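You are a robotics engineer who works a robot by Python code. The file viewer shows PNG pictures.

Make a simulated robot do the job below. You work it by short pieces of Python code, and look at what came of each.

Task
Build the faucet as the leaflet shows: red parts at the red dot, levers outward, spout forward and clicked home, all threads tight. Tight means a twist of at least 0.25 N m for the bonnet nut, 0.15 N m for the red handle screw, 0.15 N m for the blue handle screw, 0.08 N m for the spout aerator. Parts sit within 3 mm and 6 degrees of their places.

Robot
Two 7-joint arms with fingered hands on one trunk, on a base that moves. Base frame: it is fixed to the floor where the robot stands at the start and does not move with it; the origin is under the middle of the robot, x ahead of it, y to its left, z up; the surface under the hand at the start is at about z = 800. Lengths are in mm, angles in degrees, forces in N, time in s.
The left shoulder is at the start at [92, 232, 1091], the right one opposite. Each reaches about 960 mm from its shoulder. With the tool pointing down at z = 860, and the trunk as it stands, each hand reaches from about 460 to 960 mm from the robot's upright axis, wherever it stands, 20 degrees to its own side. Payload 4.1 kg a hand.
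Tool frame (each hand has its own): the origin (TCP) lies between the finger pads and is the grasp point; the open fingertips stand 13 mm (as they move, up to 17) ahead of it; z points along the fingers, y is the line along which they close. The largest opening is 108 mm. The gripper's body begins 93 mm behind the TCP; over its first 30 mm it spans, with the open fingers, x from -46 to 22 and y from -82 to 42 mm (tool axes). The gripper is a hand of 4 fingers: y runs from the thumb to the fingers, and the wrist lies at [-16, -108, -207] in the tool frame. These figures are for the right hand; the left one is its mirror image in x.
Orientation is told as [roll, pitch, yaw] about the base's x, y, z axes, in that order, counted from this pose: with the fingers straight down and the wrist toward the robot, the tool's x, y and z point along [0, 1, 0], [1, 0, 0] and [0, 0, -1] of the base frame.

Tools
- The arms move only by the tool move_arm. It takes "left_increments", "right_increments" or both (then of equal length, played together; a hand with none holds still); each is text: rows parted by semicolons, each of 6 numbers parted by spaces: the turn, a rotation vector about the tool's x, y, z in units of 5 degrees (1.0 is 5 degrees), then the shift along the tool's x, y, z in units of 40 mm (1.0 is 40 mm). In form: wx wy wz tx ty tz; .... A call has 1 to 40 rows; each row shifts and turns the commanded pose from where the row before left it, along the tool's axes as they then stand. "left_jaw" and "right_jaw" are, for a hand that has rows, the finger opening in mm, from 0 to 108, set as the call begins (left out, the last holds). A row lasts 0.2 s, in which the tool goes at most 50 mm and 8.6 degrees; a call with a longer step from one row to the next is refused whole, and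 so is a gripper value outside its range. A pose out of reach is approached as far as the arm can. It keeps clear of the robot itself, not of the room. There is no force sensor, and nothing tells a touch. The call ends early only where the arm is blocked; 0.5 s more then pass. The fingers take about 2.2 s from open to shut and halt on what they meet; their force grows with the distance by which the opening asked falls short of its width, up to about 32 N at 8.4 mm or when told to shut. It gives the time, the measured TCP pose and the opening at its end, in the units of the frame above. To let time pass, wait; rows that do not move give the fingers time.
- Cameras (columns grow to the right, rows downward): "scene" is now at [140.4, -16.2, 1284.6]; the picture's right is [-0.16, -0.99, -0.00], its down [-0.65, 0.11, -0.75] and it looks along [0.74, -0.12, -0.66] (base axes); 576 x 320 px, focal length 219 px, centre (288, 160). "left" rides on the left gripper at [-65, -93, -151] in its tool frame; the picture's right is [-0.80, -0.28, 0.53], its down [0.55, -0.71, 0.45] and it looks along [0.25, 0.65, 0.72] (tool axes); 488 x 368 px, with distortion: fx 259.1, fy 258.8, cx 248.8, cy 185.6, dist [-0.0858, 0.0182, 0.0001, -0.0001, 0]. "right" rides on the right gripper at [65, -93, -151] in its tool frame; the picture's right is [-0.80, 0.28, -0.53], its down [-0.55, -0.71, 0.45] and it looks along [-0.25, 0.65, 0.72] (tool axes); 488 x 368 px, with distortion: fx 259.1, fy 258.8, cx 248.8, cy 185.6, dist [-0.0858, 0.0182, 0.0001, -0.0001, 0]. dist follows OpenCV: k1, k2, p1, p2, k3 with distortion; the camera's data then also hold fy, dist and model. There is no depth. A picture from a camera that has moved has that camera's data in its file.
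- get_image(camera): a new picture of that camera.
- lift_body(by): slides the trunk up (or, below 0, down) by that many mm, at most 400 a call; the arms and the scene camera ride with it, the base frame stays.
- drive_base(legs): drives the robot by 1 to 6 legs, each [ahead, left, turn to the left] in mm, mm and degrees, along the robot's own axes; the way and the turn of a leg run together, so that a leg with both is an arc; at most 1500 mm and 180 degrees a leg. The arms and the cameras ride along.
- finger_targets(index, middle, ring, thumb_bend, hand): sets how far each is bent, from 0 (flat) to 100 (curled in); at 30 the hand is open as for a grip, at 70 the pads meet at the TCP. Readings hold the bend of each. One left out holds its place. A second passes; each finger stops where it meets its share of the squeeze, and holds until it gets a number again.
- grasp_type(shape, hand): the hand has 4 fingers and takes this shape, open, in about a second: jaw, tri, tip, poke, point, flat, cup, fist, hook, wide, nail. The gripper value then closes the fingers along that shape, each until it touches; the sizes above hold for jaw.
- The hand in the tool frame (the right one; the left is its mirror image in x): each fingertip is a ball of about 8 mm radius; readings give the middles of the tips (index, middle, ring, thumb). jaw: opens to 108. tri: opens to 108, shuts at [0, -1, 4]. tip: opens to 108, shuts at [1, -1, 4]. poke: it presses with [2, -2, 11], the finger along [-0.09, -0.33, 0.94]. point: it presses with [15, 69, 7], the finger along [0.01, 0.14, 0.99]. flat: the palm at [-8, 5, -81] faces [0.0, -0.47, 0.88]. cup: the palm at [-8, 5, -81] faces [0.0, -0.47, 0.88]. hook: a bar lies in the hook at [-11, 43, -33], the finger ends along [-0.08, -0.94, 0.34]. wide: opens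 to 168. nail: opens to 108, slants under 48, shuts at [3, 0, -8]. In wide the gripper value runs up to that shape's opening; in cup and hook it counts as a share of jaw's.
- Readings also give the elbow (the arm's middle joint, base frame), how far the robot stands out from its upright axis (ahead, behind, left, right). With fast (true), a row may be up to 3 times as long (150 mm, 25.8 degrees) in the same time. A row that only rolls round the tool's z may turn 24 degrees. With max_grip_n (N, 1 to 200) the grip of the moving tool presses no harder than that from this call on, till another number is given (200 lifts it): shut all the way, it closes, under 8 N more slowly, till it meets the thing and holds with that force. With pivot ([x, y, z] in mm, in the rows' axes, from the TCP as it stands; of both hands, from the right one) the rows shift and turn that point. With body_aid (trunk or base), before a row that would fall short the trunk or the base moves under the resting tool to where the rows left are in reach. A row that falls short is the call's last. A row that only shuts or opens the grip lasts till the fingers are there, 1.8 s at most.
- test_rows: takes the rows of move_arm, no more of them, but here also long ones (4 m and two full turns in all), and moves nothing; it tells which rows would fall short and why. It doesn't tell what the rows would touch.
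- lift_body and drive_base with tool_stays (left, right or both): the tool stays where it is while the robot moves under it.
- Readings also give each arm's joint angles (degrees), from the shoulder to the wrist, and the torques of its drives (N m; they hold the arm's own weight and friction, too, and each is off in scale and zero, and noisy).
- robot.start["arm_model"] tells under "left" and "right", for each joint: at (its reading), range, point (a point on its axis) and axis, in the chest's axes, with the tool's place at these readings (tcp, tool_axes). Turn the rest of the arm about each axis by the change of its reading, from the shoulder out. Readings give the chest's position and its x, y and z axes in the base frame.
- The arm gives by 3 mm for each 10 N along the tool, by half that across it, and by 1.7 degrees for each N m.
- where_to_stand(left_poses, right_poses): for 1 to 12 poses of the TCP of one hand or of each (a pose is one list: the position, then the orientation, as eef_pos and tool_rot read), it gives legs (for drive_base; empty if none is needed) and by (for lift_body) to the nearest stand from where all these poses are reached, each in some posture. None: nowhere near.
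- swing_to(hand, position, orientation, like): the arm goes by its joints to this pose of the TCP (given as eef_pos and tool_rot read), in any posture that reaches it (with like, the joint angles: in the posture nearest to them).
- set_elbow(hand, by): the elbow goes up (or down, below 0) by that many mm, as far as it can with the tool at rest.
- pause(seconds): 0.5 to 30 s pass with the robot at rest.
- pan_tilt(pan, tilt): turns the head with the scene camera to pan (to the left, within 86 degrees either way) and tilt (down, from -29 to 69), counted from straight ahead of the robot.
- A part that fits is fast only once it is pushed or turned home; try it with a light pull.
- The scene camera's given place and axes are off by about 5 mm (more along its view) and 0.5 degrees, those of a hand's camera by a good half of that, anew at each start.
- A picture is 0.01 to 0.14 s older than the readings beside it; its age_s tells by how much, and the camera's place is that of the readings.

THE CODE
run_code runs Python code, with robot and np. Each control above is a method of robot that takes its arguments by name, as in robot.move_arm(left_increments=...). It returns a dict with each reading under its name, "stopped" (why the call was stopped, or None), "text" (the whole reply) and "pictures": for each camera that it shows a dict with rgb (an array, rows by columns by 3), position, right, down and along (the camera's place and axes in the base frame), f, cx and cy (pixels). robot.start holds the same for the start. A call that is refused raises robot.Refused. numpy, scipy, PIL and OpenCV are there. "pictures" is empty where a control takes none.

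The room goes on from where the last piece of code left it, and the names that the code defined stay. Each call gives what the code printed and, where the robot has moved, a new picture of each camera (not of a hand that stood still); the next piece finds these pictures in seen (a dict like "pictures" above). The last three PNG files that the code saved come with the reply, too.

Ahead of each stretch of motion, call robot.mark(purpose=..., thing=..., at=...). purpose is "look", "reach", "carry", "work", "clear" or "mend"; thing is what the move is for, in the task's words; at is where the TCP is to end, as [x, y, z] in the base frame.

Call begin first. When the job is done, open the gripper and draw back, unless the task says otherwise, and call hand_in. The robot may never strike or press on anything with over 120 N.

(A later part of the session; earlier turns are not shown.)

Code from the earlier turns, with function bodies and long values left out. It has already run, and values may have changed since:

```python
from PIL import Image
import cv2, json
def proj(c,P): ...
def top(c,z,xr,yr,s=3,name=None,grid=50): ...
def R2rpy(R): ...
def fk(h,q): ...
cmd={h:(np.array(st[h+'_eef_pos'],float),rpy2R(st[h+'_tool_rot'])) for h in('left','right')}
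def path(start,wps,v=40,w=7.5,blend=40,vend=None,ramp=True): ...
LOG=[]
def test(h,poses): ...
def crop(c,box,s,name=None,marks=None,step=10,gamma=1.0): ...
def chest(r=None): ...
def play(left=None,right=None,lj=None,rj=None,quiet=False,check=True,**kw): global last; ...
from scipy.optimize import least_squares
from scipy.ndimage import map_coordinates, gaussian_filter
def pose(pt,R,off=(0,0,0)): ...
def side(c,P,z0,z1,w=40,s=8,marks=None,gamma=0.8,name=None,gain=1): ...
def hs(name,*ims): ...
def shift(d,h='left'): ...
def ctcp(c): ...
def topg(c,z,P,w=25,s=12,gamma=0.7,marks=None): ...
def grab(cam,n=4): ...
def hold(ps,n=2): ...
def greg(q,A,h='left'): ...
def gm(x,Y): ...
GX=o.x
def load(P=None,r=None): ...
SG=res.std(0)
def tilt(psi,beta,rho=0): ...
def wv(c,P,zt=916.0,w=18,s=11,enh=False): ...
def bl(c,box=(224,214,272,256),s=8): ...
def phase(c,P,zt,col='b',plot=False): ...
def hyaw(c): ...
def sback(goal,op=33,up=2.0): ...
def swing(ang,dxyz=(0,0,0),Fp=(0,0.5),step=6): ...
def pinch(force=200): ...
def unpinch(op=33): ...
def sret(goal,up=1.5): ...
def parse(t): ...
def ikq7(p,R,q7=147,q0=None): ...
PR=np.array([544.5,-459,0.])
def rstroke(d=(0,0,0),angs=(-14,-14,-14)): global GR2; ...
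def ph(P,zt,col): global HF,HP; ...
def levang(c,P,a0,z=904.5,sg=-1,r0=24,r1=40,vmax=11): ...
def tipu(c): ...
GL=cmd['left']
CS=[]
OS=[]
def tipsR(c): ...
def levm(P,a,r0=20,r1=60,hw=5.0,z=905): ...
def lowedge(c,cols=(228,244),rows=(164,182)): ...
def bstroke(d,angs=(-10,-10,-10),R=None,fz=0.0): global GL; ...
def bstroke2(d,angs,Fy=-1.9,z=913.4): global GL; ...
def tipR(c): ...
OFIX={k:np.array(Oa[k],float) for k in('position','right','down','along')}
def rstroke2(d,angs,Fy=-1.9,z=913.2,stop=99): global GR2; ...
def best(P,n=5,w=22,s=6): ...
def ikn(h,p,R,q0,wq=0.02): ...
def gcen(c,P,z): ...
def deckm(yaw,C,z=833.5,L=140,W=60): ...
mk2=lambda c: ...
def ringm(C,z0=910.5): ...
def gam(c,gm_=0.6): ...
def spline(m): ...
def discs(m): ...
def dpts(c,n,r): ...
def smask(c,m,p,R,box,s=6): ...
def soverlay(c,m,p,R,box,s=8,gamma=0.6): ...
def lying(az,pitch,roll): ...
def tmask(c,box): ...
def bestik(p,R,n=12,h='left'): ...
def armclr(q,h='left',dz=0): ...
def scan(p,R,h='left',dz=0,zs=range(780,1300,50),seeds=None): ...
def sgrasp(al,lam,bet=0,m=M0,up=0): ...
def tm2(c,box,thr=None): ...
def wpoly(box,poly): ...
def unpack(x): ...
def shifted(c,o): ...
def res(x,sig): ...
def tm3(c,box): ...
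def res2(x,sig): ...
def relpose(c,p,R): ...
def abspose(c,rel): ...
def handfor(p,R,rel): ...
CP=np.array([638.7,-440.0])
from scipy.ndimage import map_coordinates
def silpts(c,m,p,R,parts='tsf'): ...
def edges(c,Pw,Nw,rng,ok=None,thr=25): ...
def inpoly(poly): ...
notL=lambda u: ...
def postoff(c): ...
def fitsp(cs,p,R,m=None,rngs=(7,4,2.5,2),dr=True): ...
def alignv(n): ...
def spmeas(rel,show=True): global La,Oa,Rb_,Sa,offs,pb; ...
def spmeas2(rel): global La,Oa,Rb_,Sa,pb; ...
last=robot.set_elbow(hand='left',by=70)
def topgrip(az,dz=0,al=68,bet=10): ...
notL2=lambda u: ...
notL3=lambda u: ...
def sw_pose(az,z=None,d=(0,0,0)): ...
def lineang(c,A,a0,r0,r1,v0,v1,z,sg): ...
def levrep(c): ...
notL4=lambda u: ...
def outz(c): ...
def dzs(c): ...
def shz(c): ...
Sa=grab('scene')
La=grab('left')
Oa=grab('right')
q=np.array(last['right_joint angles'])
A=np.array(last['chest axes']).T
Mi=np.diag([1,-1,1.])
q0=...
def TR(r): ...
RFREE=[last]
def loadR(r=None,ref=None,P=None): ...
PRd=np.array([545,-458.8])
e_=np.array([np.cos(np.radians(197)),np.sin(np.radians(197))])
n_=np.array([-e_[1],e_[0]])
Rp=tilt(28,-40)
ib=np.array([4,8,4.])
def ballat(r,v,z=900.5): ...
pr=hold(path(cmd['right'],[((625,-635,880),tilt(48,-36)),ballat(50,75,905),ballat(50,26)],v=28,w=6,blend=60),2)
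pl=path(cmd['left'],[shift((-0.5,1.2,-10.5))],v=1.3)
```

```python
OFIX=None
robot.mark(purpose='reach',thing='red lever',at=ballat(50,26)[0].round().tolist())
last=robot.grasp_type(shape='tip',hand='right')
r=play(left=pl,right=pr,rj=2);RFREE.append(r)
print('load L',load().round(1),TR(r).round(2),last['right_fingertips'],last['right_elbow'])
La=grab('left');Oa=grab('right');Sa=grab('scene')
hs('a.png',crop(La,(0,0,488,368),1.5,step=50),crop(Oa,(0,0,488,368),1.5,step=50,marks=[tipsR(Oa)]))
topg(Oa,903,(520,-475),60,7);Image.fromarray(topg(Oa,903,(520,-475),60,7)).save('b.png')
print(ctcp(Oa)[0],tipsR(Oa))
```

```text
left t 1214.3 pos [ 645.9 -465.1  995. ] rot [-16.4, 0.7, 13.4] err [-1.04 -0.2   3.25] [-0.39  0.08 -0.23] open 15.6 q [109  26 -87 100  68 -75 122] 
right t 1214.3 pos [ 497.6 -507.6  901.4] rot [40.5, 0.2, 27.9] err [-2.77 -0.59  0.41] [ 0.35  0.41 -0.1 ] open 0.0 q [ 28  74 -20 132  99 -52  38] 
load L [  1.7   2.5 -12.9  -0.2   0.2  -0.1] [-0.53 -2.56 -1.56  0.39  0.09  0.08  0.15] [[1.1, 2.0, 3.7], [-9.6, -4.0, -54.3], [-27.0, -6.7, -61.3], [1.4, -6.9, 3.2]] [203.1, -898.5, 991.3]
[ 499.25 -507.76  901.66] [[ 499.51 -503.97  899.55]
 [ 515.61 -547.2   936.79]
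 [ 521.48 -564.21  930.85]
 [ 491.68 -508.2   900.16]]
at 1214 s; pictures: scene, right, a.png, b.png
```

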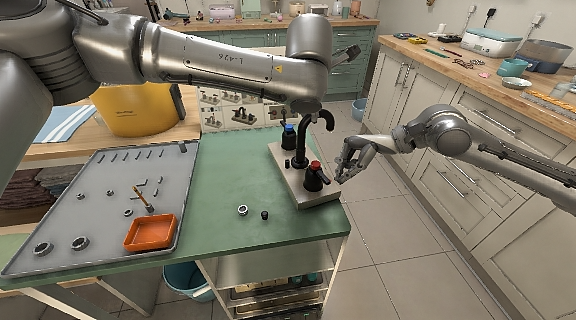

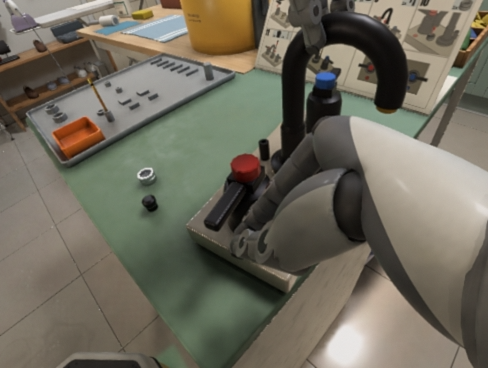

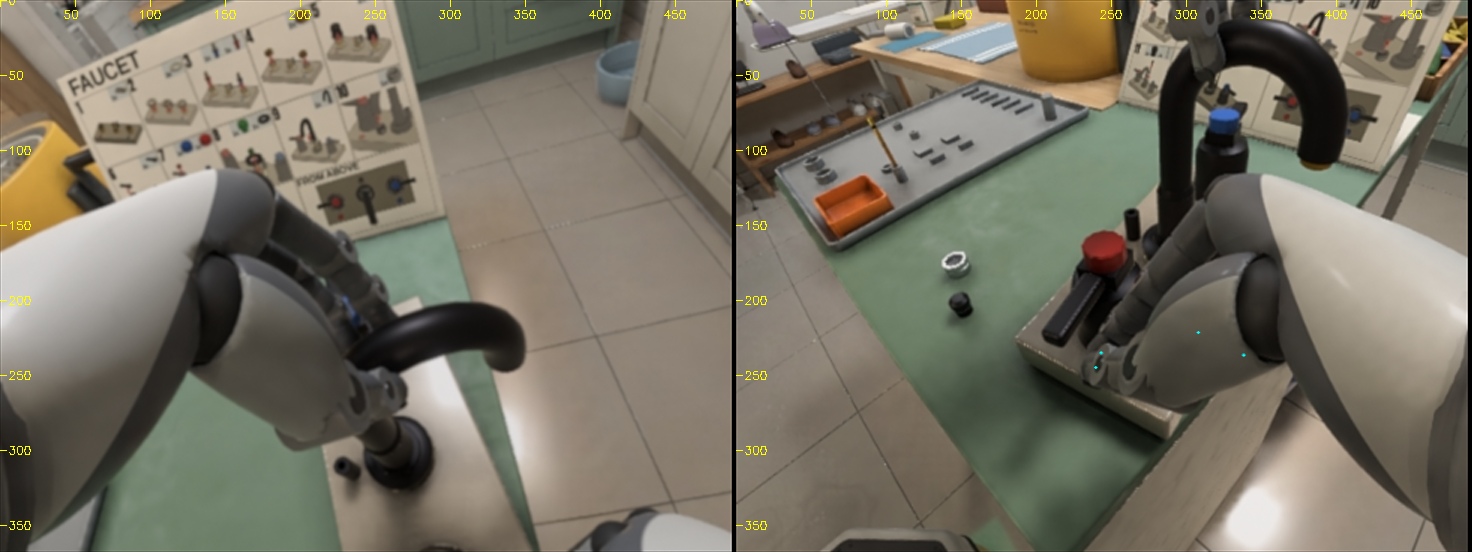

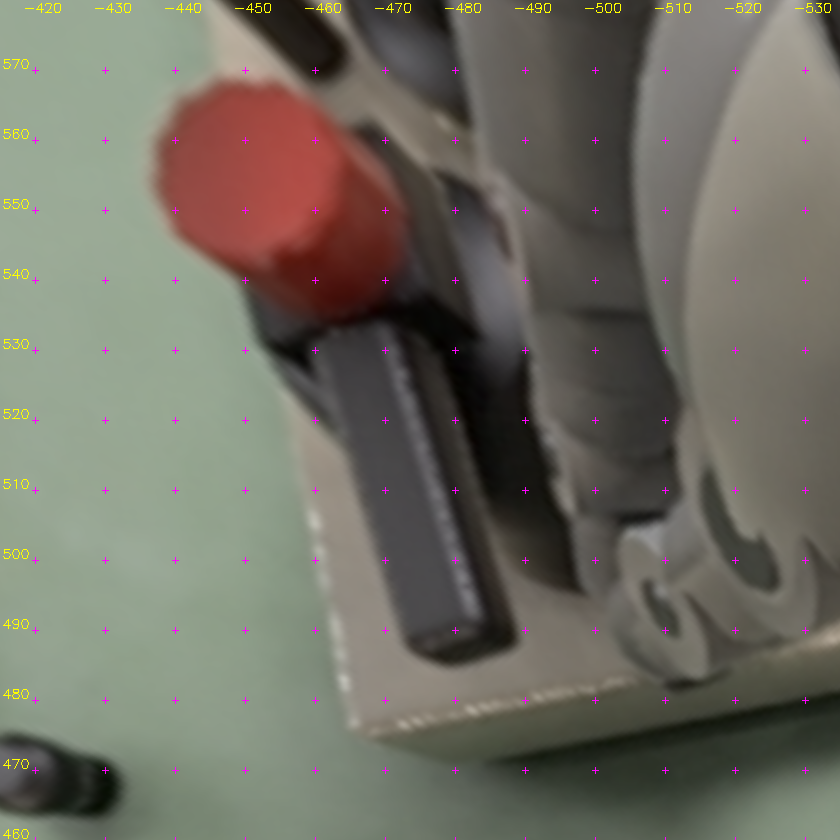

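```python
def redang(c):
    return dict(far=lineang(c,PRd,197,24,54,-11,-2,904,-1),near=lineang(c,PRd,197,24,54,5,14,897,1),
      back=lineang(c,CP,11.4,-132,-104,56,70,833.5,0),end=lineang(c,CP,101.4,-50,52,134,146,833.5,0))
print(redang(Oa))
Image.fromarray(topg(Oa,833.5,(520,-465),70,6)).save('b.png')
Image.fromarray(topg(Oa,903,(510,-475),35,12,0.6)).save('c.png')
Ob0=Oa
```

```text
{'far': (199.3, -3.3, 0.3), 'near': (200.5, 8.6, 0.21), 'back': (10.9, 60.7, 0.28), 'end': (101.2, 138.9, 0.37)}
at 1214 s; pictures: b.png, c.png
```

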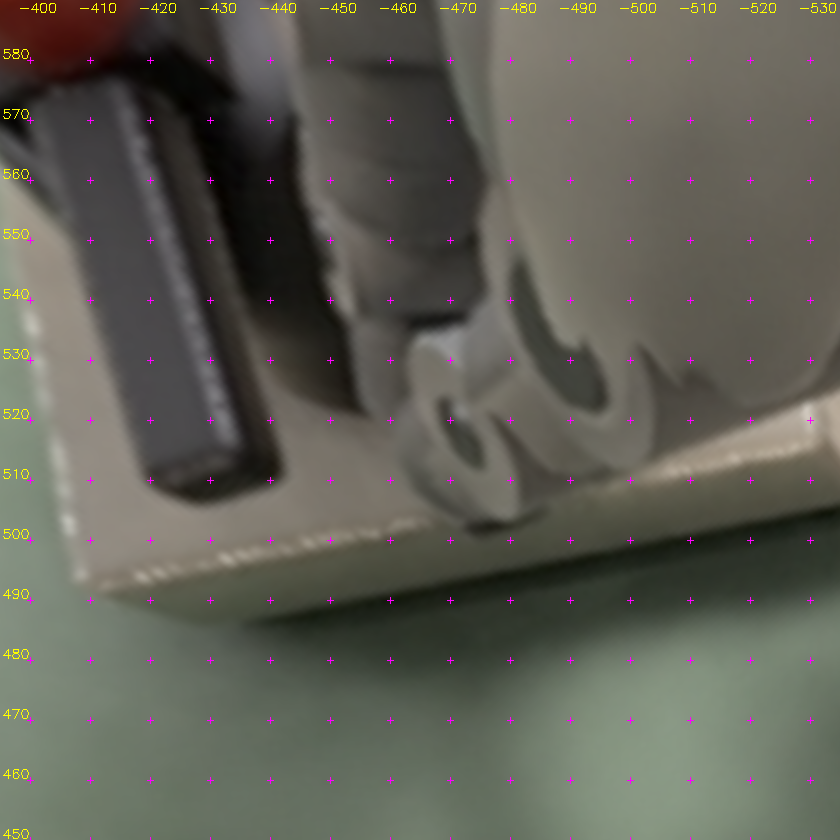

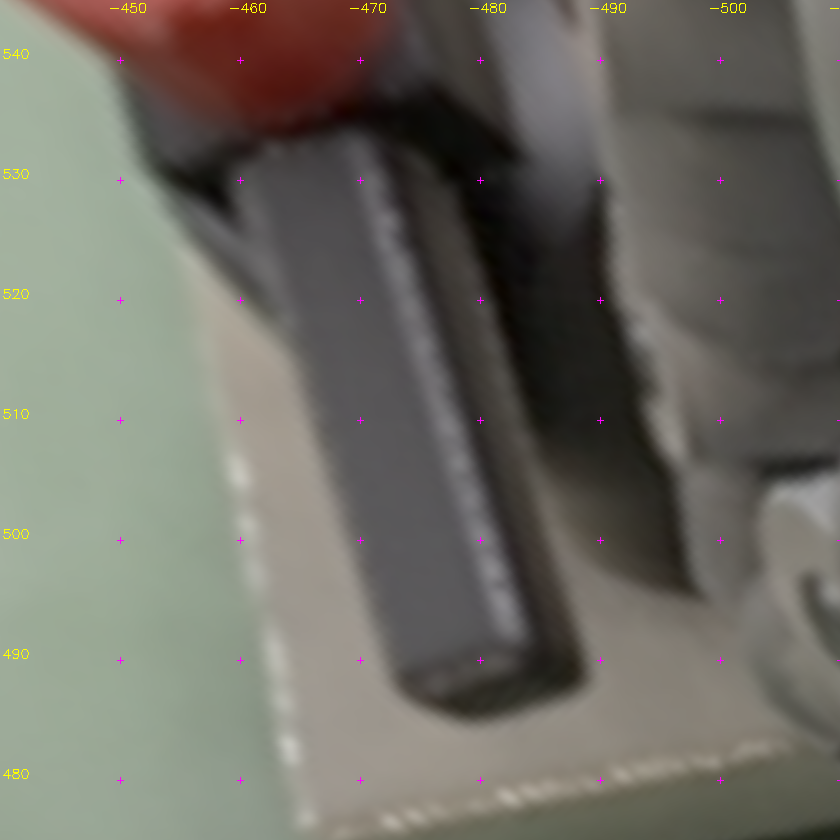

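```python
def ridge(c,A,a0,r0,r1,v0,v1,z):
    e=np.array([np.cos(np.radians(a0)),np.sin(np.radians(a0))]);n=np.array([-e[1],e[0]]);rs=np.arange(r0,r1,.5);vs=np.arange(v0,v1,0.1)
    W=np.array(A[:2])+rs[:,None,None]*e+vs[None,:,None]*n;uv=proj(c,np.dstack([W,np.full(W.shape[:2],z)])).astype(np.float32)-0.5
    g=gaussian_filter(map_coordinates(np.asarray(c['rgb'],np.float32).sum(2),[uv[...,1],uv[...,0]],order=3,mode='nearest'),(2,2))
    d=-np.gradient(g,axis=1);v=vs[d.argmax(1)];k=np.polyfit(rs,v,1)
    return round(float(a0+np.degrees(np.arctan(k[0]))),1),round(float(np.polyval(k,(r0+r1)/2)),1),round(float(np.std(v-np.polyval(k,rs))),2)
def redang(c):
    return dict(far=lineang(c,PRd,197,34,54,-13,-1,904,-1),hl=ridge(c,PRd,197,16,54,0,9,904),
      back=lineang(c,CP,11.4,-132,-104,54,70,833.5,0),end=lineang(c,CP,101.4,0,52,134,146,833.5,0))
print(redang(Oa))
def push(d,n=None,via=None):
    global Oa
    t=shift(d,'right');robot.mark(purpose='work',thing='red lever',at=t[0].round().tolist())
    r=play(right=hold(path(cmd['right'],([shift(via,'right')] if via is not None else [])+[t],v=3.5,blend=5),1))
    Oa=grab('right');T=tipsR(Oa)[[0,3]]
    print('R',loadR().round(1),'L',load().round(1),'tips r,v,z',[(round((t_[:2]-PRd)@e_,1),round((t_[:2]-PRd)@n_,1),round(t_[2],1)) for t_ in T],np.array(last['right_fingertips'])[[0,3]].tolist());print(redang(Oa))
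    hs('c.png',topg(Ob0,903,(510,-475),40,8,0.6),topg(Oa,903,(510,-475),40,8,0.6))
push(np.r_[-6*e_-17*n_,1],via=np.r_[-6*e_-8*n_,1])
```

```text
{'far': (197.1, -2.8, 0.05), 'hl': (197.2, 8.5, 0.04), 'back': (10.9, 60.7, 0.28), 'end': (101.2, 138.8, 0.23)}
right t 1216.6 pos [ 500.1 -491.9  902.3] rot [40.2, 0.2, 27.8] err [-1.04 -2.9   0.31] [ 0.08  0.27 -0.2 ] open 0.0 q [ 30  73 -22 132  96 -53  41] 
R [ 0.   9.3  0.7 -0.   0.1  0.1] L [  3.    0.9 -12.4  -0.3   0.2  -0.2] tips r,v,z [(np.float64(49.8), np.float64(14.1), np.float64(901.0)), (np.float64(57.2), np.float64(17.6), np.float64(901.1))] [[2.3, 2.4, 4.3], [0.7, -5.6, 2.9]]
{'far': (196.4, -4.8, 0.05), 'hl': (197.0, 7.0, 0.12), 'back': (11.0, 62.1, 0.21), 'end': (102.4, 138.4, 0.28)}
at 1217 s; pictures: scene, right, c.png
```

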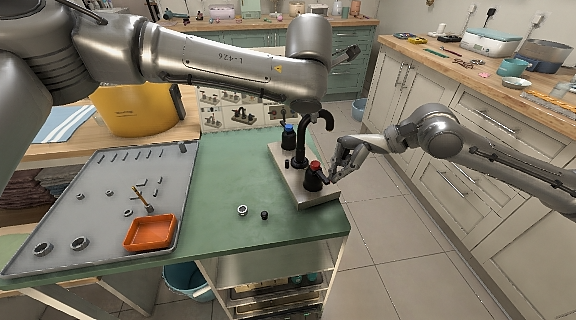

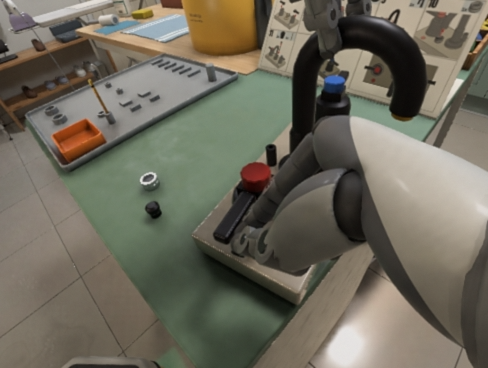

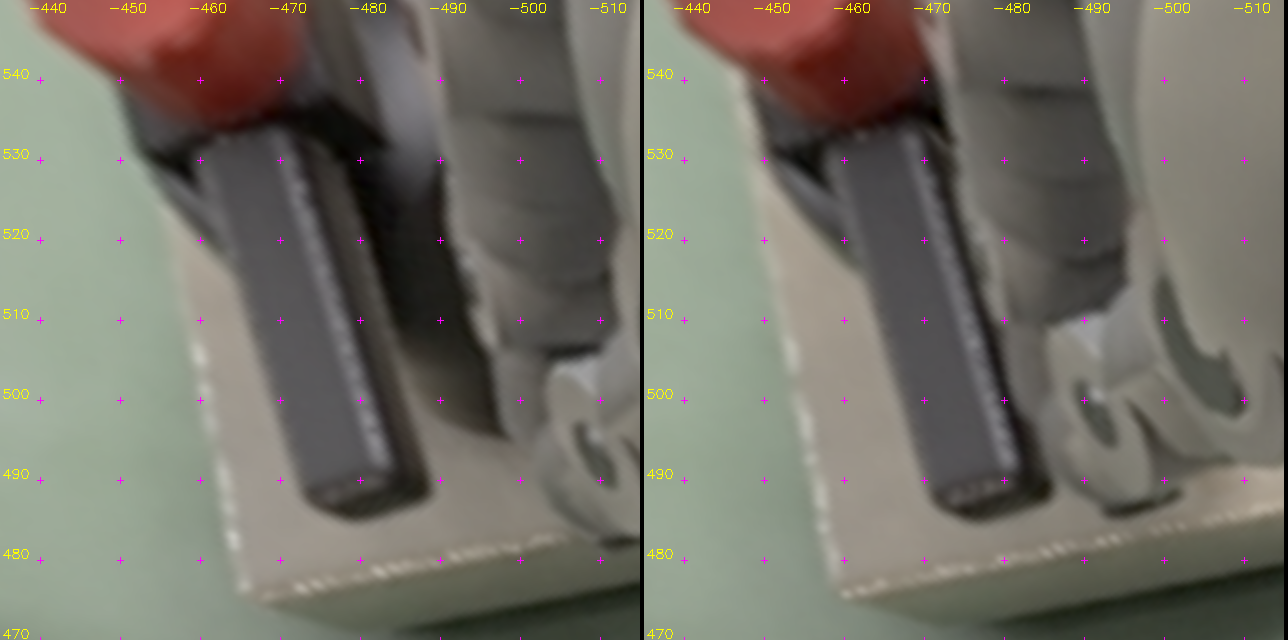

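```python
Ob1=Oa
push(np.r_[-3*n_,0])
```

```text
right t 1217.9 pos [ 500.1 -490.8  902.6] rot [40.1, 0.3, 27.8] err [-0.16 -4.67  0.61] [-0.05  0.31 -0.2 ] open 0.0 q [ 30  73 -22 133  95 -53  42] 
R [-1.7 12.3  0.9  0.1  0.1  0.1] L [  3.9   0.4 -12.9  -0.2   0.1  -0.1] tips r,v,z [(np.float64(50.0), np.float64(13.3), np.float64(901.1)), (np.float64(57.5), np.float64(16.9), np.float64(901.2))] [[2.3, 2.4, 4.3], [0.7, -5.6, 2.9]]
{'far': (195.4, -5.5, 0.05), 'hl': (196.4, 6.5, 0.11), 'back': (11.1, 62.4, 0.26), 'end': (105.6, 137.9, 1.18)}
at 1218 s; pictures: scene, c.png
```

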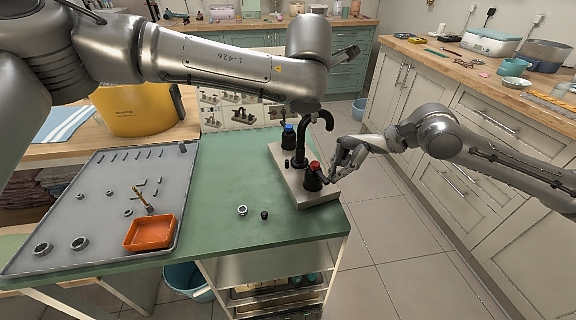

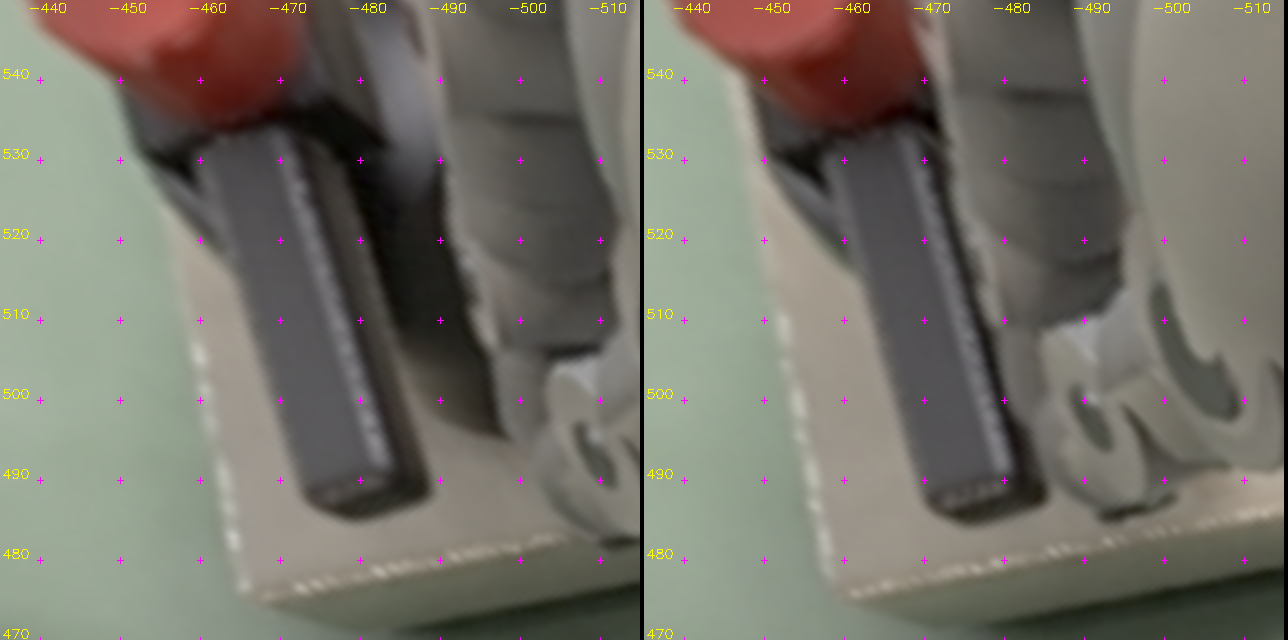

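```python
Ob2=Oa
push(np.r_[-3*n_,0])
print(lineang(Oa,CP,11.4,-136,-104,54,70,833.5,0))
```

```text
right t 1219.2 pos [ 500.6 -489.2  904. ] rot [40.1, 0.3, 27.6] err [ 1.22 -5.94  2.01] [-0.05  0.31 -0.4 ] open 0.0 q [ 30  72 -23 133  94 -53  43] 
R [-4.  13.8  1.   0.   0.   0. ] L [  5.1  -1.3 -12.7  -0.2   0.1  -0. ] tips r,v,z [(np.float64(49.3), np.float64(10.1), np.float64(901.4)), (np.float64(56.8), np.float64(13.7), np.float64(901.4))] [[2.3, 2.4, 4.3], [0.7, -5.6, 2.9]]
{'far': (194.5, -8.7, 0.06), 'hl': (195.4, 3.4, 0.09), 'back': (10.5, 65.3, 0.12), 'end': (100.6, 137.7, 0.2)}
(11.1, 65.3, 0.19)
at 1219 s; pictures: scene, c.png
```

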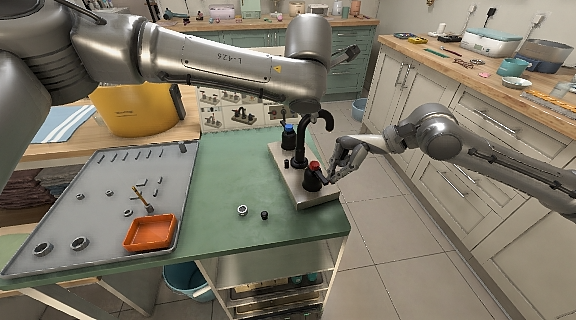

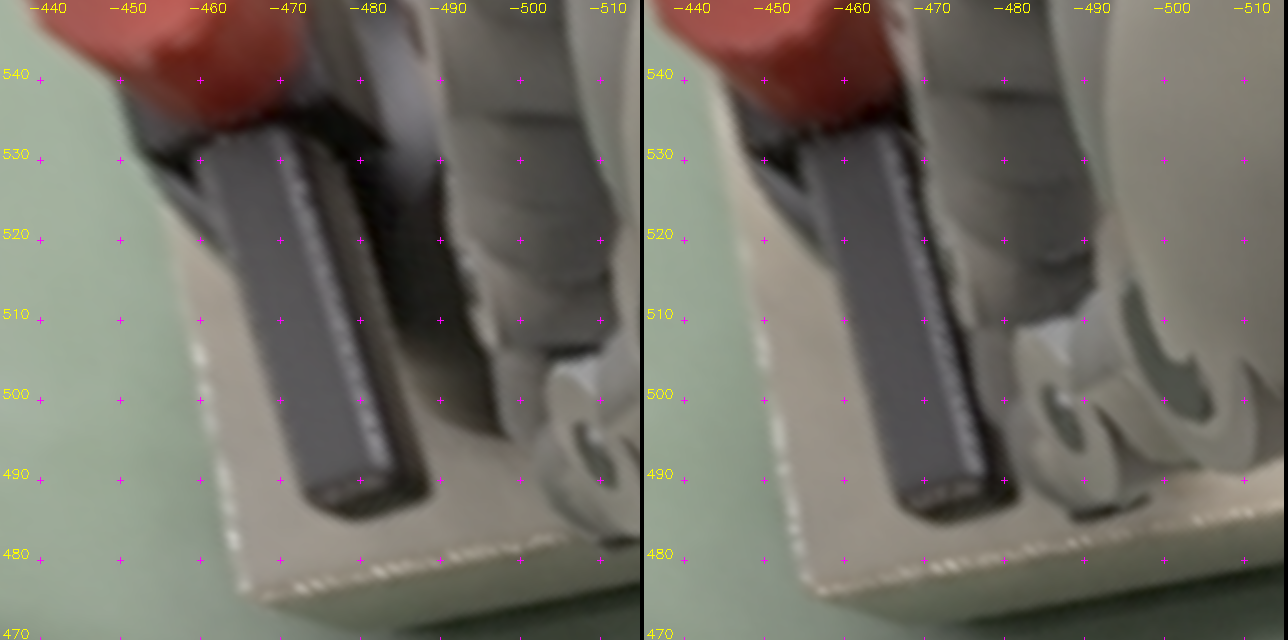

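```python
Ob3=Oa
t=shift(np.r_[15*n_,0],'right');robot.mark(purpose='clear',thing='red lever',at=t[0].round().tolist())
r=play(right=hold(path(cmd['right'],[t],v=5),1));RFREE.append(r)
Oa=grab('right');La=grab('left');print('L',load().round(1),loadR(ref=[RFREE[-2]]).round(1));print(redang(Oa),lineang(Oa,CP,11.4,-136,-104,54,70,833.5,0))
hs('c.png',topg(Ob0,903,(510,-475),40,8,0.6),topg(Oa,903,(510,-475),40,8,0.6))
```

```text
right t 1220.9 pos [ 503.2 -497.7  903.7] rot [40.4, 0.2, 27.9] err [-0.57 -0.09  1.71] [ 0.26  0.36 -0.1 ] open 0.0 q [ 29  73 -21 132  97 -53  40] 
L [  3.5   0.8 -11.5  -0.3   0.2  -0.1] [ 0.9  1.2 -1.4  0.   0.1  0.2]
{'far': (195.6, -6.1, 0.04), 'hl': (196.5, 5.7, 0.11), 'back': (10.8, 63.5, 0.26), 'end': (100.7, 139.0, 0.22)} (10.7, 63.5, 0.25)
at 1221 s; pictures: scene, right, c.png
```

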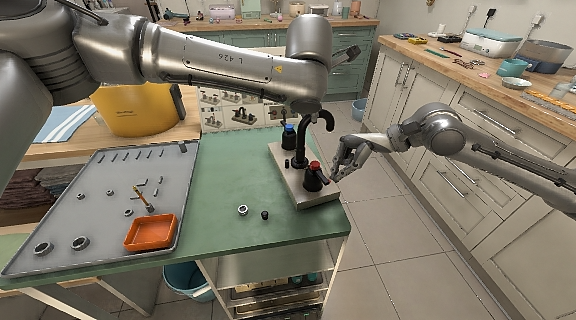

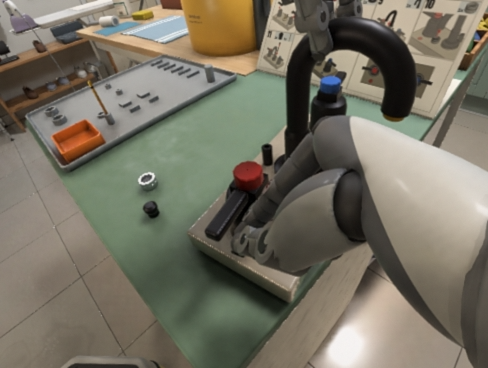

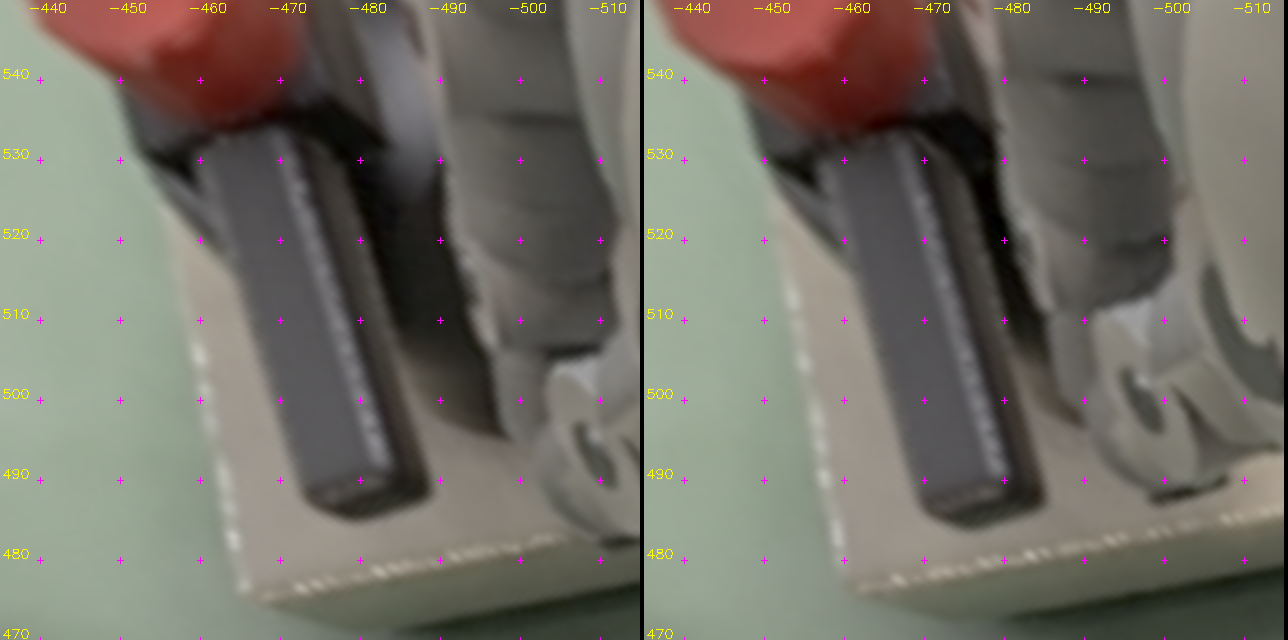

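```python
def ecc(c0,c1,z,poly,s=4):
    poly=np.array(poly);lo=poly.min(0)-12;hi=poly.max(0)+12
    f=lambda c:cv2.GaussianBlur(np.log(top(c,z,(lo[0],hi[0]),(lo[1],hi[1]),s,grid=0).astype(np.float32).sum(2)+30),(0,0),2)
    a,b=f(c0),f(c1);m=np.zeros(a.shape,np.uint8);cv2.fillPoly(m,[np.c_[(hi[1]-poly[:,1])*s,(hi[0]-poly[:,0])*s].astype(np.int32)],1)
    ys,xs=np.nonzero(m);ys,xs=ys[::3],xs[::3];cy,cx=ys.mean(),xs.mean();A=a[ys,xs]
    def res(x):
        co,si=np.cos(x[0]/100),np.sin(x[0]/100);X=cx+x[1]+co*(xs-cx)+si*(ys-cy);Y=cy+x[2]-si*(xs-cx)+co*(ys-cy)
        B=map_coordinates(b,[Y,X],order=1,mode='nearest');return B*x[3]+x[4]-A
    o=min([least_squares(res,[0,dx,0,1,0],loss='soft_l1',f_scale=0.05) for dx in(0,-8,-16,-24)],key=lambda o:o.cost)
    return round(float(np.degrees(o.x[0]/100)),2),(-o.x[[2,1]]/s).round(2),round(float(np.std(o.fun)),3)
lp=[PRd+r_*e_+v_*n_ for r_,v_ in[(18,-2),(32,-2),(36,-8),(66,-8),(66,9),(18,9)]]
ed=np.array([np.cos(np.radians(11.2)),np.sin(np.radians(11.2))]);nd=np.array([-ed[1],ed[0]]);C2=np.array(CP[:2])
dp=[C2+a_*ed+b_*nd for a_,b_ in[(-100,68),(-145,68),(-145,10),(-133,10),(-133,55),(-100,55)]]
for k,c in[('1',Ob1),('2',Ob2),('3',Ob3),('now',Oa)]: print(k,'lever',ecc(Ob0,c,904,lp),'deck',ecc(Ob0,c,833.5,dp))
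for c in(Ob0,Ob1,Ob2,Ob3,Oa): print(phase(c,PRd,916.5,'r'),lineang(c,CP,101.4,-62,-35,134,146,833.5,0),lineang(c,CP,101.4,10,58,134,146,833.5,0))
hs('c.png',topg(Ob0,833.5,(520,-465),80,4,0.6),topg(Oa,833.5,(520,-465),80,4,0.6))
```

```text
1 lever (-0.12, array([-0.15,  2.13]), 0.053) deck (-0.03, array([-0. ,  1.5]), 0.048)
2 lever (-0.37, array([-0.37,  2.71]), 0.062) deck (-0.02, array([-0.13,  2.1 ]), 0.046)
3 lever (-0.83, array([-0.59,  5.98]), 0.08) deck (-0.01, array([0.  , 4.52]), 0.056)
now lever (-1.3, array([-0.42,  3.39]), 0.059) deck (-0.02, array([-0.04,  2.49]), 0.071)
(12.4, 0.083, array([ 545.3, -462.7]), 12.2, 132) (101.5, 139.1, 0.14) (101.4, 138.8, 0.18)
(12.6, 0.12, array([ 546.1, -461. ]), 12.1, 150) (101.1, 138.8, 0.09) (101.5, 138.5, 0.21)
(11.7, 0.154, array([ 545.7, -461. ]), 12.1, 156) (100.9, 139.3, 0.09) (101.3, 138.7, 0.21)
(12.2, 0.157, array([ 546.1, -458. ]), 12.0, 148) (100.4, 139.1, 0.12) (100.8, 137.6, 0.21)
(10.7, 0.073, array([ 544.5, -460.5]), 12.1, 151) (100.3, 140.3, 0.1) (100.9, 138.9, 0.22)
at 1221 s; pictures: c.png
```

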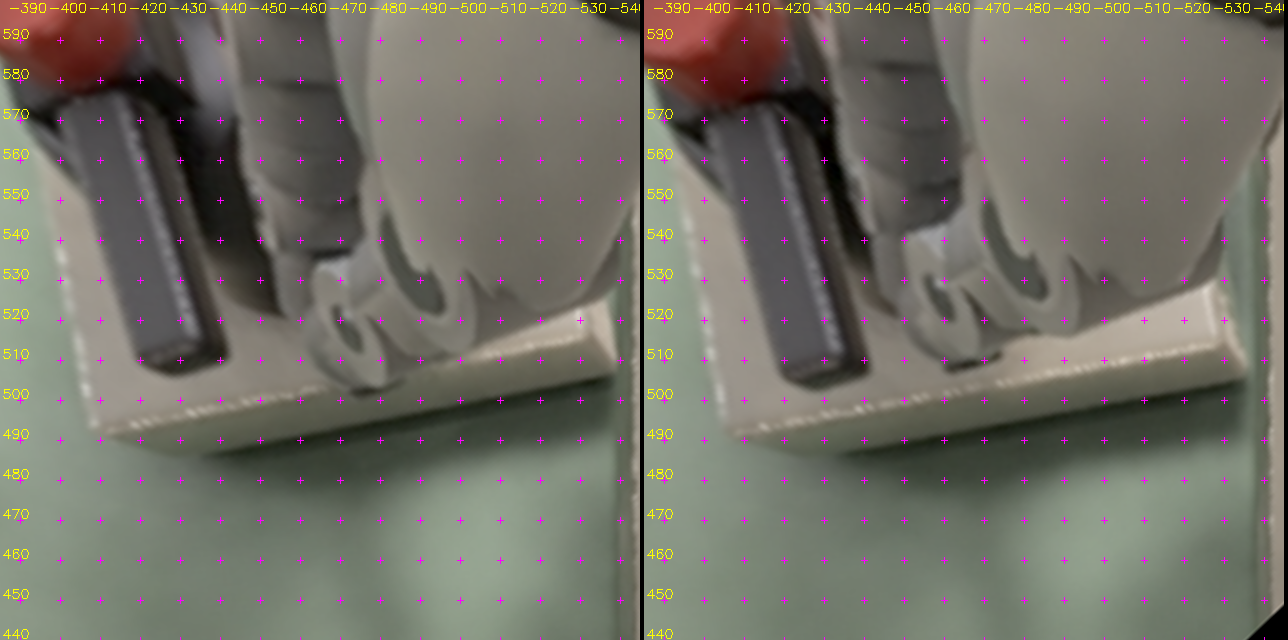

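```python
print(GR2[0],R2rpy(GR2[1]),GL[0],R2rpy(GL[1]))
print(len(LOG))
import re
def pl_(t):
    d={}
    for l in t.split('\n'):
        if ':' in l:
            k,v=l.split(':',1);d[k]=v.strip()
    return d
prev=None
for i,t in enumerate(LOG):
    d=pl_(t)
    try: p=np.array(eval(d['left_eef_pos']))
    except: continue
    if np.hypot(*(p[:2]-PRd))<75 and p[2]<935 and float(d['time_s'])>560:
        print(i,d['time_s'],d['left_eef_pos'],d['left_tool_rot'],d['left_shape'],d['left_opening'])
```

```text
19.9
255 574.9 [544.2, -442.9, 915.7] [0.1, -1.5, 24.2] tri 17.2
256 576.6 [543.9, -443.1, 915.7] [-0.2, -1.2, 15.6] tri 15.4
257 577.7 [543.7, -443.1, 917.0] [-0.2, -1.6, 6.7] tri 15.5
258 578.8 [543.4, -442.9, 917.0] [-0.2, -1.5, -2.2] tri 16.1
259 579.9 [542.8, -443.2, 915.9] [-0.2, -1.8, -11.2] tri 16.0
260 581.0 [541.6, -442.4, 916.3] [-0.4, -1.8, -22.3] tri 15.8
261 582.1 [541.8, -442.4, 916.4] [-0.6, -1.9, -33.4] tri 16.5
262 583.2 [541.5, -442.3, 916.3] [-0.5, -1.7, -44.2] tri 16.9
263 584.3 [541.1, -442.4, 915.1] [-0.3, -2.0, -55.5] tri 15.6
264 585.9 [541.2, -442.3, 915.3] [-0.4, -2.0, -55.4] tri 38.3
265 589.5 [542.2, -440.6, 916.4] [0.3, -1.6, 29.4] tri 38.0
266 590.6 [540.9, -439.3, 930.8] [0.2, -1.5, 29.9] tri 38.9
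267 592.4 [544.6, -454.7, 916.3] [0.2, -1.5, 29.9] tri 38.9
268 593.3 [544.8, -457.8, 918.5] [0.2, -1.5, 29.9] tri 28.2
269 594.2 [544.0, -456.6, 918.1] [0.2, -1.5, 29.9] tri 20.2
270 595.3 [543.6, -457.1, 917.9] [0.1, -1.6, 18.6] tri 15.8
271 596.4 [544.1, -456.9, 918.2] [0.0, -1.5, 7.6] tri 15.0
272 597.5 [543.1, -457.0, 917.8] [-0.1, -1.6, -3.5] tri 15.7
273 598.6 [544.1, -456.9, 917.6] [-0.4, -1.7, -14.3] tri 15.6
274 599.7 [543.8, -456.4, 917.7] [-0.2, -1.5, -25.1] tri 15.3
275 601.0 [543.5, -457.5, 918.1] [-0.4, -1.8, -36.3] tri 16.1
276 602.1 [542.9, -456.7, 918.0] [-0.6, -2.0, -47.3] tri 14.7
277 603.4 [540.4, -457.0, 918.0] [-0.2, -2.0, -58.5] tri 15.6
278 605.2 [541.9, -455.6, 918.1] [-0.3, -2.0, -58.5] tri 38.2
279 606.1 [544.1, -453.5, 917.1] [-0.3, -2.0, -58.5] tri 38.1
280 608.2 [543.9, -451.7, 915.0] [-0.4, -2.0, -58.4] tri 18.7
281 608.9 [543.6, -451.9, 915.1] [-0.4, -1.9, -58.4] tri 18.0
282 610.0 [543.8, -451.9, 915.1] [-0.8, -2.0, -63.2] tri 18.0
283 611.1 [544.1, -451.8, 915.2] [-0.6, -2.0, -68.4] tri 18.0
284 612.2 [544.1, -451.9, 915.1] [-0.4, -2.2, -73.5] tri 18.8
285 613.3 [544.0, -452.1, 914.9] [-0.5, -2.3, -78.6] tri 18.8
286 614.7 [544.2, -452.1, 914.8] [-0.5, -2.1, -82.4] tri 18.7
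287 615.8 [544.3, -452.1, 914.9] [-0.5, -2.1, -86.5] tri 18.7
288 616.9 [545.2, -453.9, 915.1] [-0.8, -2.3, -90.6] tri 18.9
289 618.6 [544.6, -453.9, 915.5] [-0.8, -2.3, -90.6] tri 34.9
290 620.5 [544.7, -453.4, 914.7] [-0.6, -1.7, -22.3] tri 34.6
291 622.2 [543.4, -452.5, 914.2] [-0.5, -1.8, -22.3] tri 13.4
292 623.2 [543.2, -452.7, 914.2] [-0.5, -1.8, -22.4] tri 13.4
293 624.3 [543.1, -452.7, 913.9] [-0.6, -1.9, -36.2] tri 14.9
294 625.8 [545.5, -451.1, 915.1] [-0.4, -2.5, -50.5] tri 13.9
295 626.9 [545.9, -450.8, 915.0] [-0.1, -2.3, -64.2] tri 14.0
296 628.0 [550.0, -450.3, 913.7] [-0.2, -2.2, -78.3] tri 13.5
297 629.1 [551.5, -452.5, 914.8] [-0.1, -2.3, -92.4] tri 14.3
298 630.7 [546.1, -453.9, 912.3] [-0.3, -2.4, -92.4] tri 38.0
299 632.5 [545.4, -453.1, 913.2] [-0.4, -1.9, -22.4] tri 38.0
300 633.4 [545.1, -455.9, 915.0] [-0.3, -1.7, -22.6] tri 19.9
301 634.1 [544.6, -453.3, 914.0] [-0.3, -1.7, -22.6] tri 15.2
302 635.2 [544.2, -453.8, 914.6] [-0.1, -1.9, -30.3] tri 13.7
303 636.4 [550.6, -447.2, 913.9] [-0.2, -1.9, -37.8] tri 9.3
304 638.2 [546.4, -454.7, 914.6] [-0.4, -1.8, -38.5] tri 38.4
398 814.0 [546.7, -458.4, 922.0] [-69.9, 2.6, -18.0] tip 36.6
399 814.8 [545.6, -459.6, 913.9] [-70.0, 2.6, -18.0] tip 33.9
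400 816.5 [542.9, -462.8, 911.2] [-69.9, 2.5, -18.2] tip 18.5
401 817.6 [540.2, -463.0, 912.1] [-70.3, 2.5, -29.2] tip 17.8
402 819.2 [544.6, -458.6, 911.3] [-70.0, 2.7, -29.0] tip 37.0
403 821.4 [545.0, -456.6, 913.7] [-70.0, 2.7, -29.0] tip 36.9
404 823.3 [545.2, -456.8, 913.4] [-70.0, 2.7, -29.0] tip 21.2
405 824.4 [545.2, -456.8, 913.7] [-70.4, 2.6, -40.2] tip 20.8
406 825.5 [545.1, -456.5, 913.6] [-69.8, 2.3, -51.1] tip 19.4
407 826.6 [545.3, -457.0, 913.6] [-70.1, 2.4, -61.9] tip 19.4
408 828.1 [544.6, -456.6, 913.6] [-70.1, 2.7, -62.0] tip 34.1
409 829.9 [546.1, -456.2, 914.5] [-69.5, 2.4, -20.0] tip 34.0
410 831.2 [545.2, -456.9, 913.4] [-69.9, 2.4, -20.1] tip 21.4
411 832.3 [545.1, -457.3, 913.5] [-70.1, 2.5, -34.2] tip 20.9
412 833.4 [545.7, -458.1, 914.4] [-69.9, 2.5, -48.1] tip 18.2
413 834.5 [545.0, -460.0, 913.4] [-70.3, 2.4, -62.0] tip 17.6
414 836.0 [545.5, -459.0, 913.4] [-70.2, 2.6, -62.0] tip 36.9
415 838.1 [545.4, -457.5, 913.9] [-69.9, 2.6, -20.0] tip 36.1
416 839.8 [546.0, -457.9, 913.1] [-69.9, 2.8, -20.2] tip 17.5
417 840.9 [546.2, -457.9, 913.0] [-70.1, 2.6, -33.9] tip 18.0
418 842.0 [546.5, -458.2, 913.1] [-69.8, 2.4, -48.0] tip 18.0
419 843.1 [546.7, -457.7, 912.3] [-70.0, 2.3, -61.9] tip 18.1
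420 844.2 [547.1, -458.2, 912.4] [-69.9, 2.6, -73.7] tip 18.1
421 845.8 [546.7, -458.1, 912.2] [-70.0, 2.5, -74.0] tip 37.3
422 847.7 [545.9, -457.1, 912.7] [-69.9, 2.8, -29.5] tip 36.4
423 849.6 [545.7, -456.8, 914.7] [-69.9, 2.6, -29.1] tip 19.9
424 850.9 [546.8, -457.1, 914.8] [-70.1, 2.4, -43.6] tip 19.2
425 852.2 [547.3, -457.6, 914.6] [-69.8, 2.6, -58.7] tip 19.3
426 853.3 [547.2, -458.1, 914.7] [-70.1, 2.6, -73.5] tip 19.2
427 855.0 [547.6, -458.3, 912.1] [-70.1, 2.5, -73.9] tip 35.3
428 856.8 [545.9, -455.6, 913.9] [-69.9, 2.8, -29.1] tip 34.7
429 857.7 [546.7, -455.6, 912.9] [-70.0, 2.7, -29.1] tip 20.9
430 859.0 [546.9, -458.9, 913.3] [-70.0, 2.5, -43.6] tip 15.4
431 860.1 [544.6, -459.6, 912.5] [-70.0, 2.8, -58.8] tip 16.3
432 861.2 [546.3, -459.8, 912.8] [-69.8, 2.5, -70.9] tip 16.3
433 862.7 [547.3, -458.8, 912.6] [-69.9, 2.3, -71.2] tip 39.0
479 942.4 [545.6, -457.6, 923.2] [-70.1, 1.5, -67.9] tip 37.9
480 943.1 [545.4, -456.5, 913.0] [-70.0, 1.7, -67.8] tip 33.7
481 944.8 [546.6, -457.4, 912.3] [-70.0, 1.6, -67.8] tip 19.5
482 945.9 [545.9, -457.4, 912.9] [-69.8, 1.6, -55.7] tip 19.3
483 947.0 [545.4, -457.3, 912.8] [-70.0, 1.5, -42.5] tip 19.1
484 948.1 [544.3, -455.2, 911.9] [-70.1, 1.5, -29.4] tip 19.3
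485 949.6 [545.9, -454.9, 912.2] [-70.2, 1.5, -29.2] tip 34.6
486 951.2 [548.2, -459.5, 912.7] [-70.0, 1.5, -66.1] tip 34.3
487 952.1 [548.3, -458.2, 913.7] [-70.1, 1.5, -66.0] tip 19.1
488 954.2 [545.8, -456.7, 912.9] [-70.0, 1.4, -31.3] tip 17.3
489 955.9 [546.3, -456.9, 913.1] [-70.2, 1.2, -31.3] tip 39.7
490 959.9 [501.5, -465.4, 919.8] [-0.2, 0.0, -70.0] tip 44.8
491 960.8 [501.5, -469.9, 904.9] [-0.2, 0.1, -70.0] tip 42.9
492 962.7 [502.4, -470.1, 906.5] [-0.2, 0.0, -70.0] tip 16.2
493 963.6 [500.7, -468.8, 905.8] [-0.2, 0.0, -70.0] tip 15.7
494 964.5 [500.1, -466.6, 905.8] [-0.2, -0.1, -70.0] tip 15.1
495 965.2 [500.2, -465.4, 903.9] [-0.3, 0.0, -70.0] tip 16.9
496 966.6 [501.2, -467.2, 918.5] [-0.2, 0.0, -70.0] tip 43.2
552 1047.0 [546.6, -457.1, 919.0] [-70.0, 2.1, -33.9] tip 42.7
553 1047.8 [548.5, -457.4, 913.4] [-70.0, 2.1, -33.9] tip 42.7
554 1049.9 [548.1, -457.2, 913.2] [-70.0, 2.1, -33.9] tip 18.1
555 1051.1 [548.6, -457.8, 913.3] [-70.0, 1.7, -46.9] tip 18.1
556 1052.2 [548.8, -457.6, 912.8] [-69.9, 2.2, -59.6] tip 17.8
557 1053.3 [548.4, -458.1, 912.9] [-70.0, 2.0, -73.6] tip 17.8
558 1055.0 [546.5, -458.1, 912.6] [-70.1, 2.2, -74.1] tip 34.0
559 1056.8 [545.6, -457.7, 912.3] [-69.9, 1.8, -34.2] tip 33.9
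560 1058.5 [545.2, -457.5, 911.9] [-69.9, 1.8, -34.3] tip 18.4
561 1059.6 [546.0, -458.1, 912.2] [-70.2, 1.9, -46.3] tip 18.0
562 1060.7 [546.6, -459.6, 913.1] [-70.2, 2.0, -59.6] tip 18.1
563 1061.8 [545.4, -459.0, 913.7] [-70.1, 1.9, -73.8] tip 18.5
564 1063.5 [547.8, -458.2, 912.9] [-70.0, 2.0, -74.0] tip 34.9
565 1065.4 [547.4, -454.0, 915.8] [-70.1, 2.0, -34.1] tip 35.0
566 1066.3 [547.8, -456.2, 912.2] [-70.1, 2.0, -34.1] tip 20.0
567 1067.4 [546.2, -457.8, 912.5] [-70.0, 1.8, -46.9] tip 17.8
568 1068.5 [547.2, -457.8, 912.7] [-70.2, 2.1, -59.3] tip 17.3
569 1070.3 [548.0, -459.5, 912.7] [-69.8, 2.0, -73.1] tip 17.2
570 1071.8 [546.8, -459.5, 913.1] [-69.9, 1.8, -73.8] tip 35.1
571 1074.4 [545.8, -458.7, 913.2] [-70.1, 2.1, -34.0] tip 34.8
572 1075.3 [546.7, -457.3, 915.2] [-70.1, 2.1, -34.0] tip 21.5
573 1077.1 [547.0, -457.0, 913.4] [-70.1, 2.1, -43.6] tip 17.8
574 1078.2 [544.3, -458.7, 914.1] [-70.0, 1.7, -53.7] tip 17.6
575 1079.3 [546.4, -458.0, 914.0] [-70.1, 2.0, -63.7] tip 17.5
576 1081.5 [548.9, -457.9, 913.9] [-70.2, 2.0, -64.0] tip 45.6
at 1221 s; pictures: none, as the robot has not moved
```

```python
for y_ in(20,40,60,80):
    for b_ in(70,55):
        print(y_,b_,scan((545,-459,913),tilt(y_,b_),zs=[950,1050,1150,1250]))
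print(last['left_joint angles'])
hs('a.png',*[side(c,PR,885,935,45,6,None,0.7) for c in OS[-3:]]);hs('b.png',*[crop(c,(120,100,400,340),1.9,step=0,gamma=0.7) for c in CS[-3:]])
```

```text
20 70 [(1150, 19, 103, [99, 29, -118, 124, -7, -77, -152]), (1250, 10, 103, [118, 19, -136, 124, -4, -75, -126])]
20 55 [(950, 18, 56, [67, 26, -78, 126, 7, -86, 151]), (1050, 8, 111, [80, 29, -69, 120, -155, 81, -33]), (1150, 12, 134, [96, 30, -84, 119, -151, 75, -15]), (1250, 17, 134, [115, 26, -124, 127, 11, -67, -152]), (1250, 15, 134, [114, 26, -102, 118, -149, 67, 5])]
40 70 [(1050, 8, 116, [86, 19, -102, 123, 4, -105, -163]), (1150, 14, 116, [102, 17, -115, 125, 15, -100, -144]), (1150, 5, 116, [101, 17, -92, 118, -158, 100, 14]), (1250, 17, 116, [122, 9, -129, 127, 25, -90, -122]), (1250, 19, 116, [121, 9, -109, 115, -145, 89, 38])]
40 55 [(950, 4, 57, [70, 15, -80, 122, 7, -110, 164]), (1050, 6, 119, [84, 19, -70, 116, -157, 106, -20]), (1150, 9, 124, [101, 20, -104, 126, 29, -97, -162]), (1150, 18, 124, [99, 19, -84, 114, -145, 97, -3]), (1250, 17, 124, [118, 17, -117, 127, 36, -84, -145]), (1250, 29, 124, [117, 16, -100, 112, -134, 83, 14])]
60 70 [(1250, 19, 114, [126, 0, -121, 120, 55, -95, -117]), (1250, 20, 114, [127, -2, -110, 101, -121, 93, 43])]
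60 55 [(1150, 4, 123, [103, 9, -84, 101, -135, 111, 8]), (1250, 21, 123, [122, 7, -111, 120, 60, -93, -137]), (1250, 23, 123, [122, 6, -102, 99, -117, 92, 22])]
80 70 [(1250, 12, 111, [134, -10, -118, 107, 83, -93, -116]), (1250, 8, 111, [138, -15, -120, 83, -91, 86, 42])]
80 55 [(1250, 18, 121, [127, -2, -109, 106, 84, -96, -132]), (1250, 18, 121, [128, -4, -108, 82, -96, 93, 26])]
[108.7, 26.6, -87.0, 100.0, 67.9, -75.2, 121.4]
at 1221 s; pictures: a.png, b.png
```

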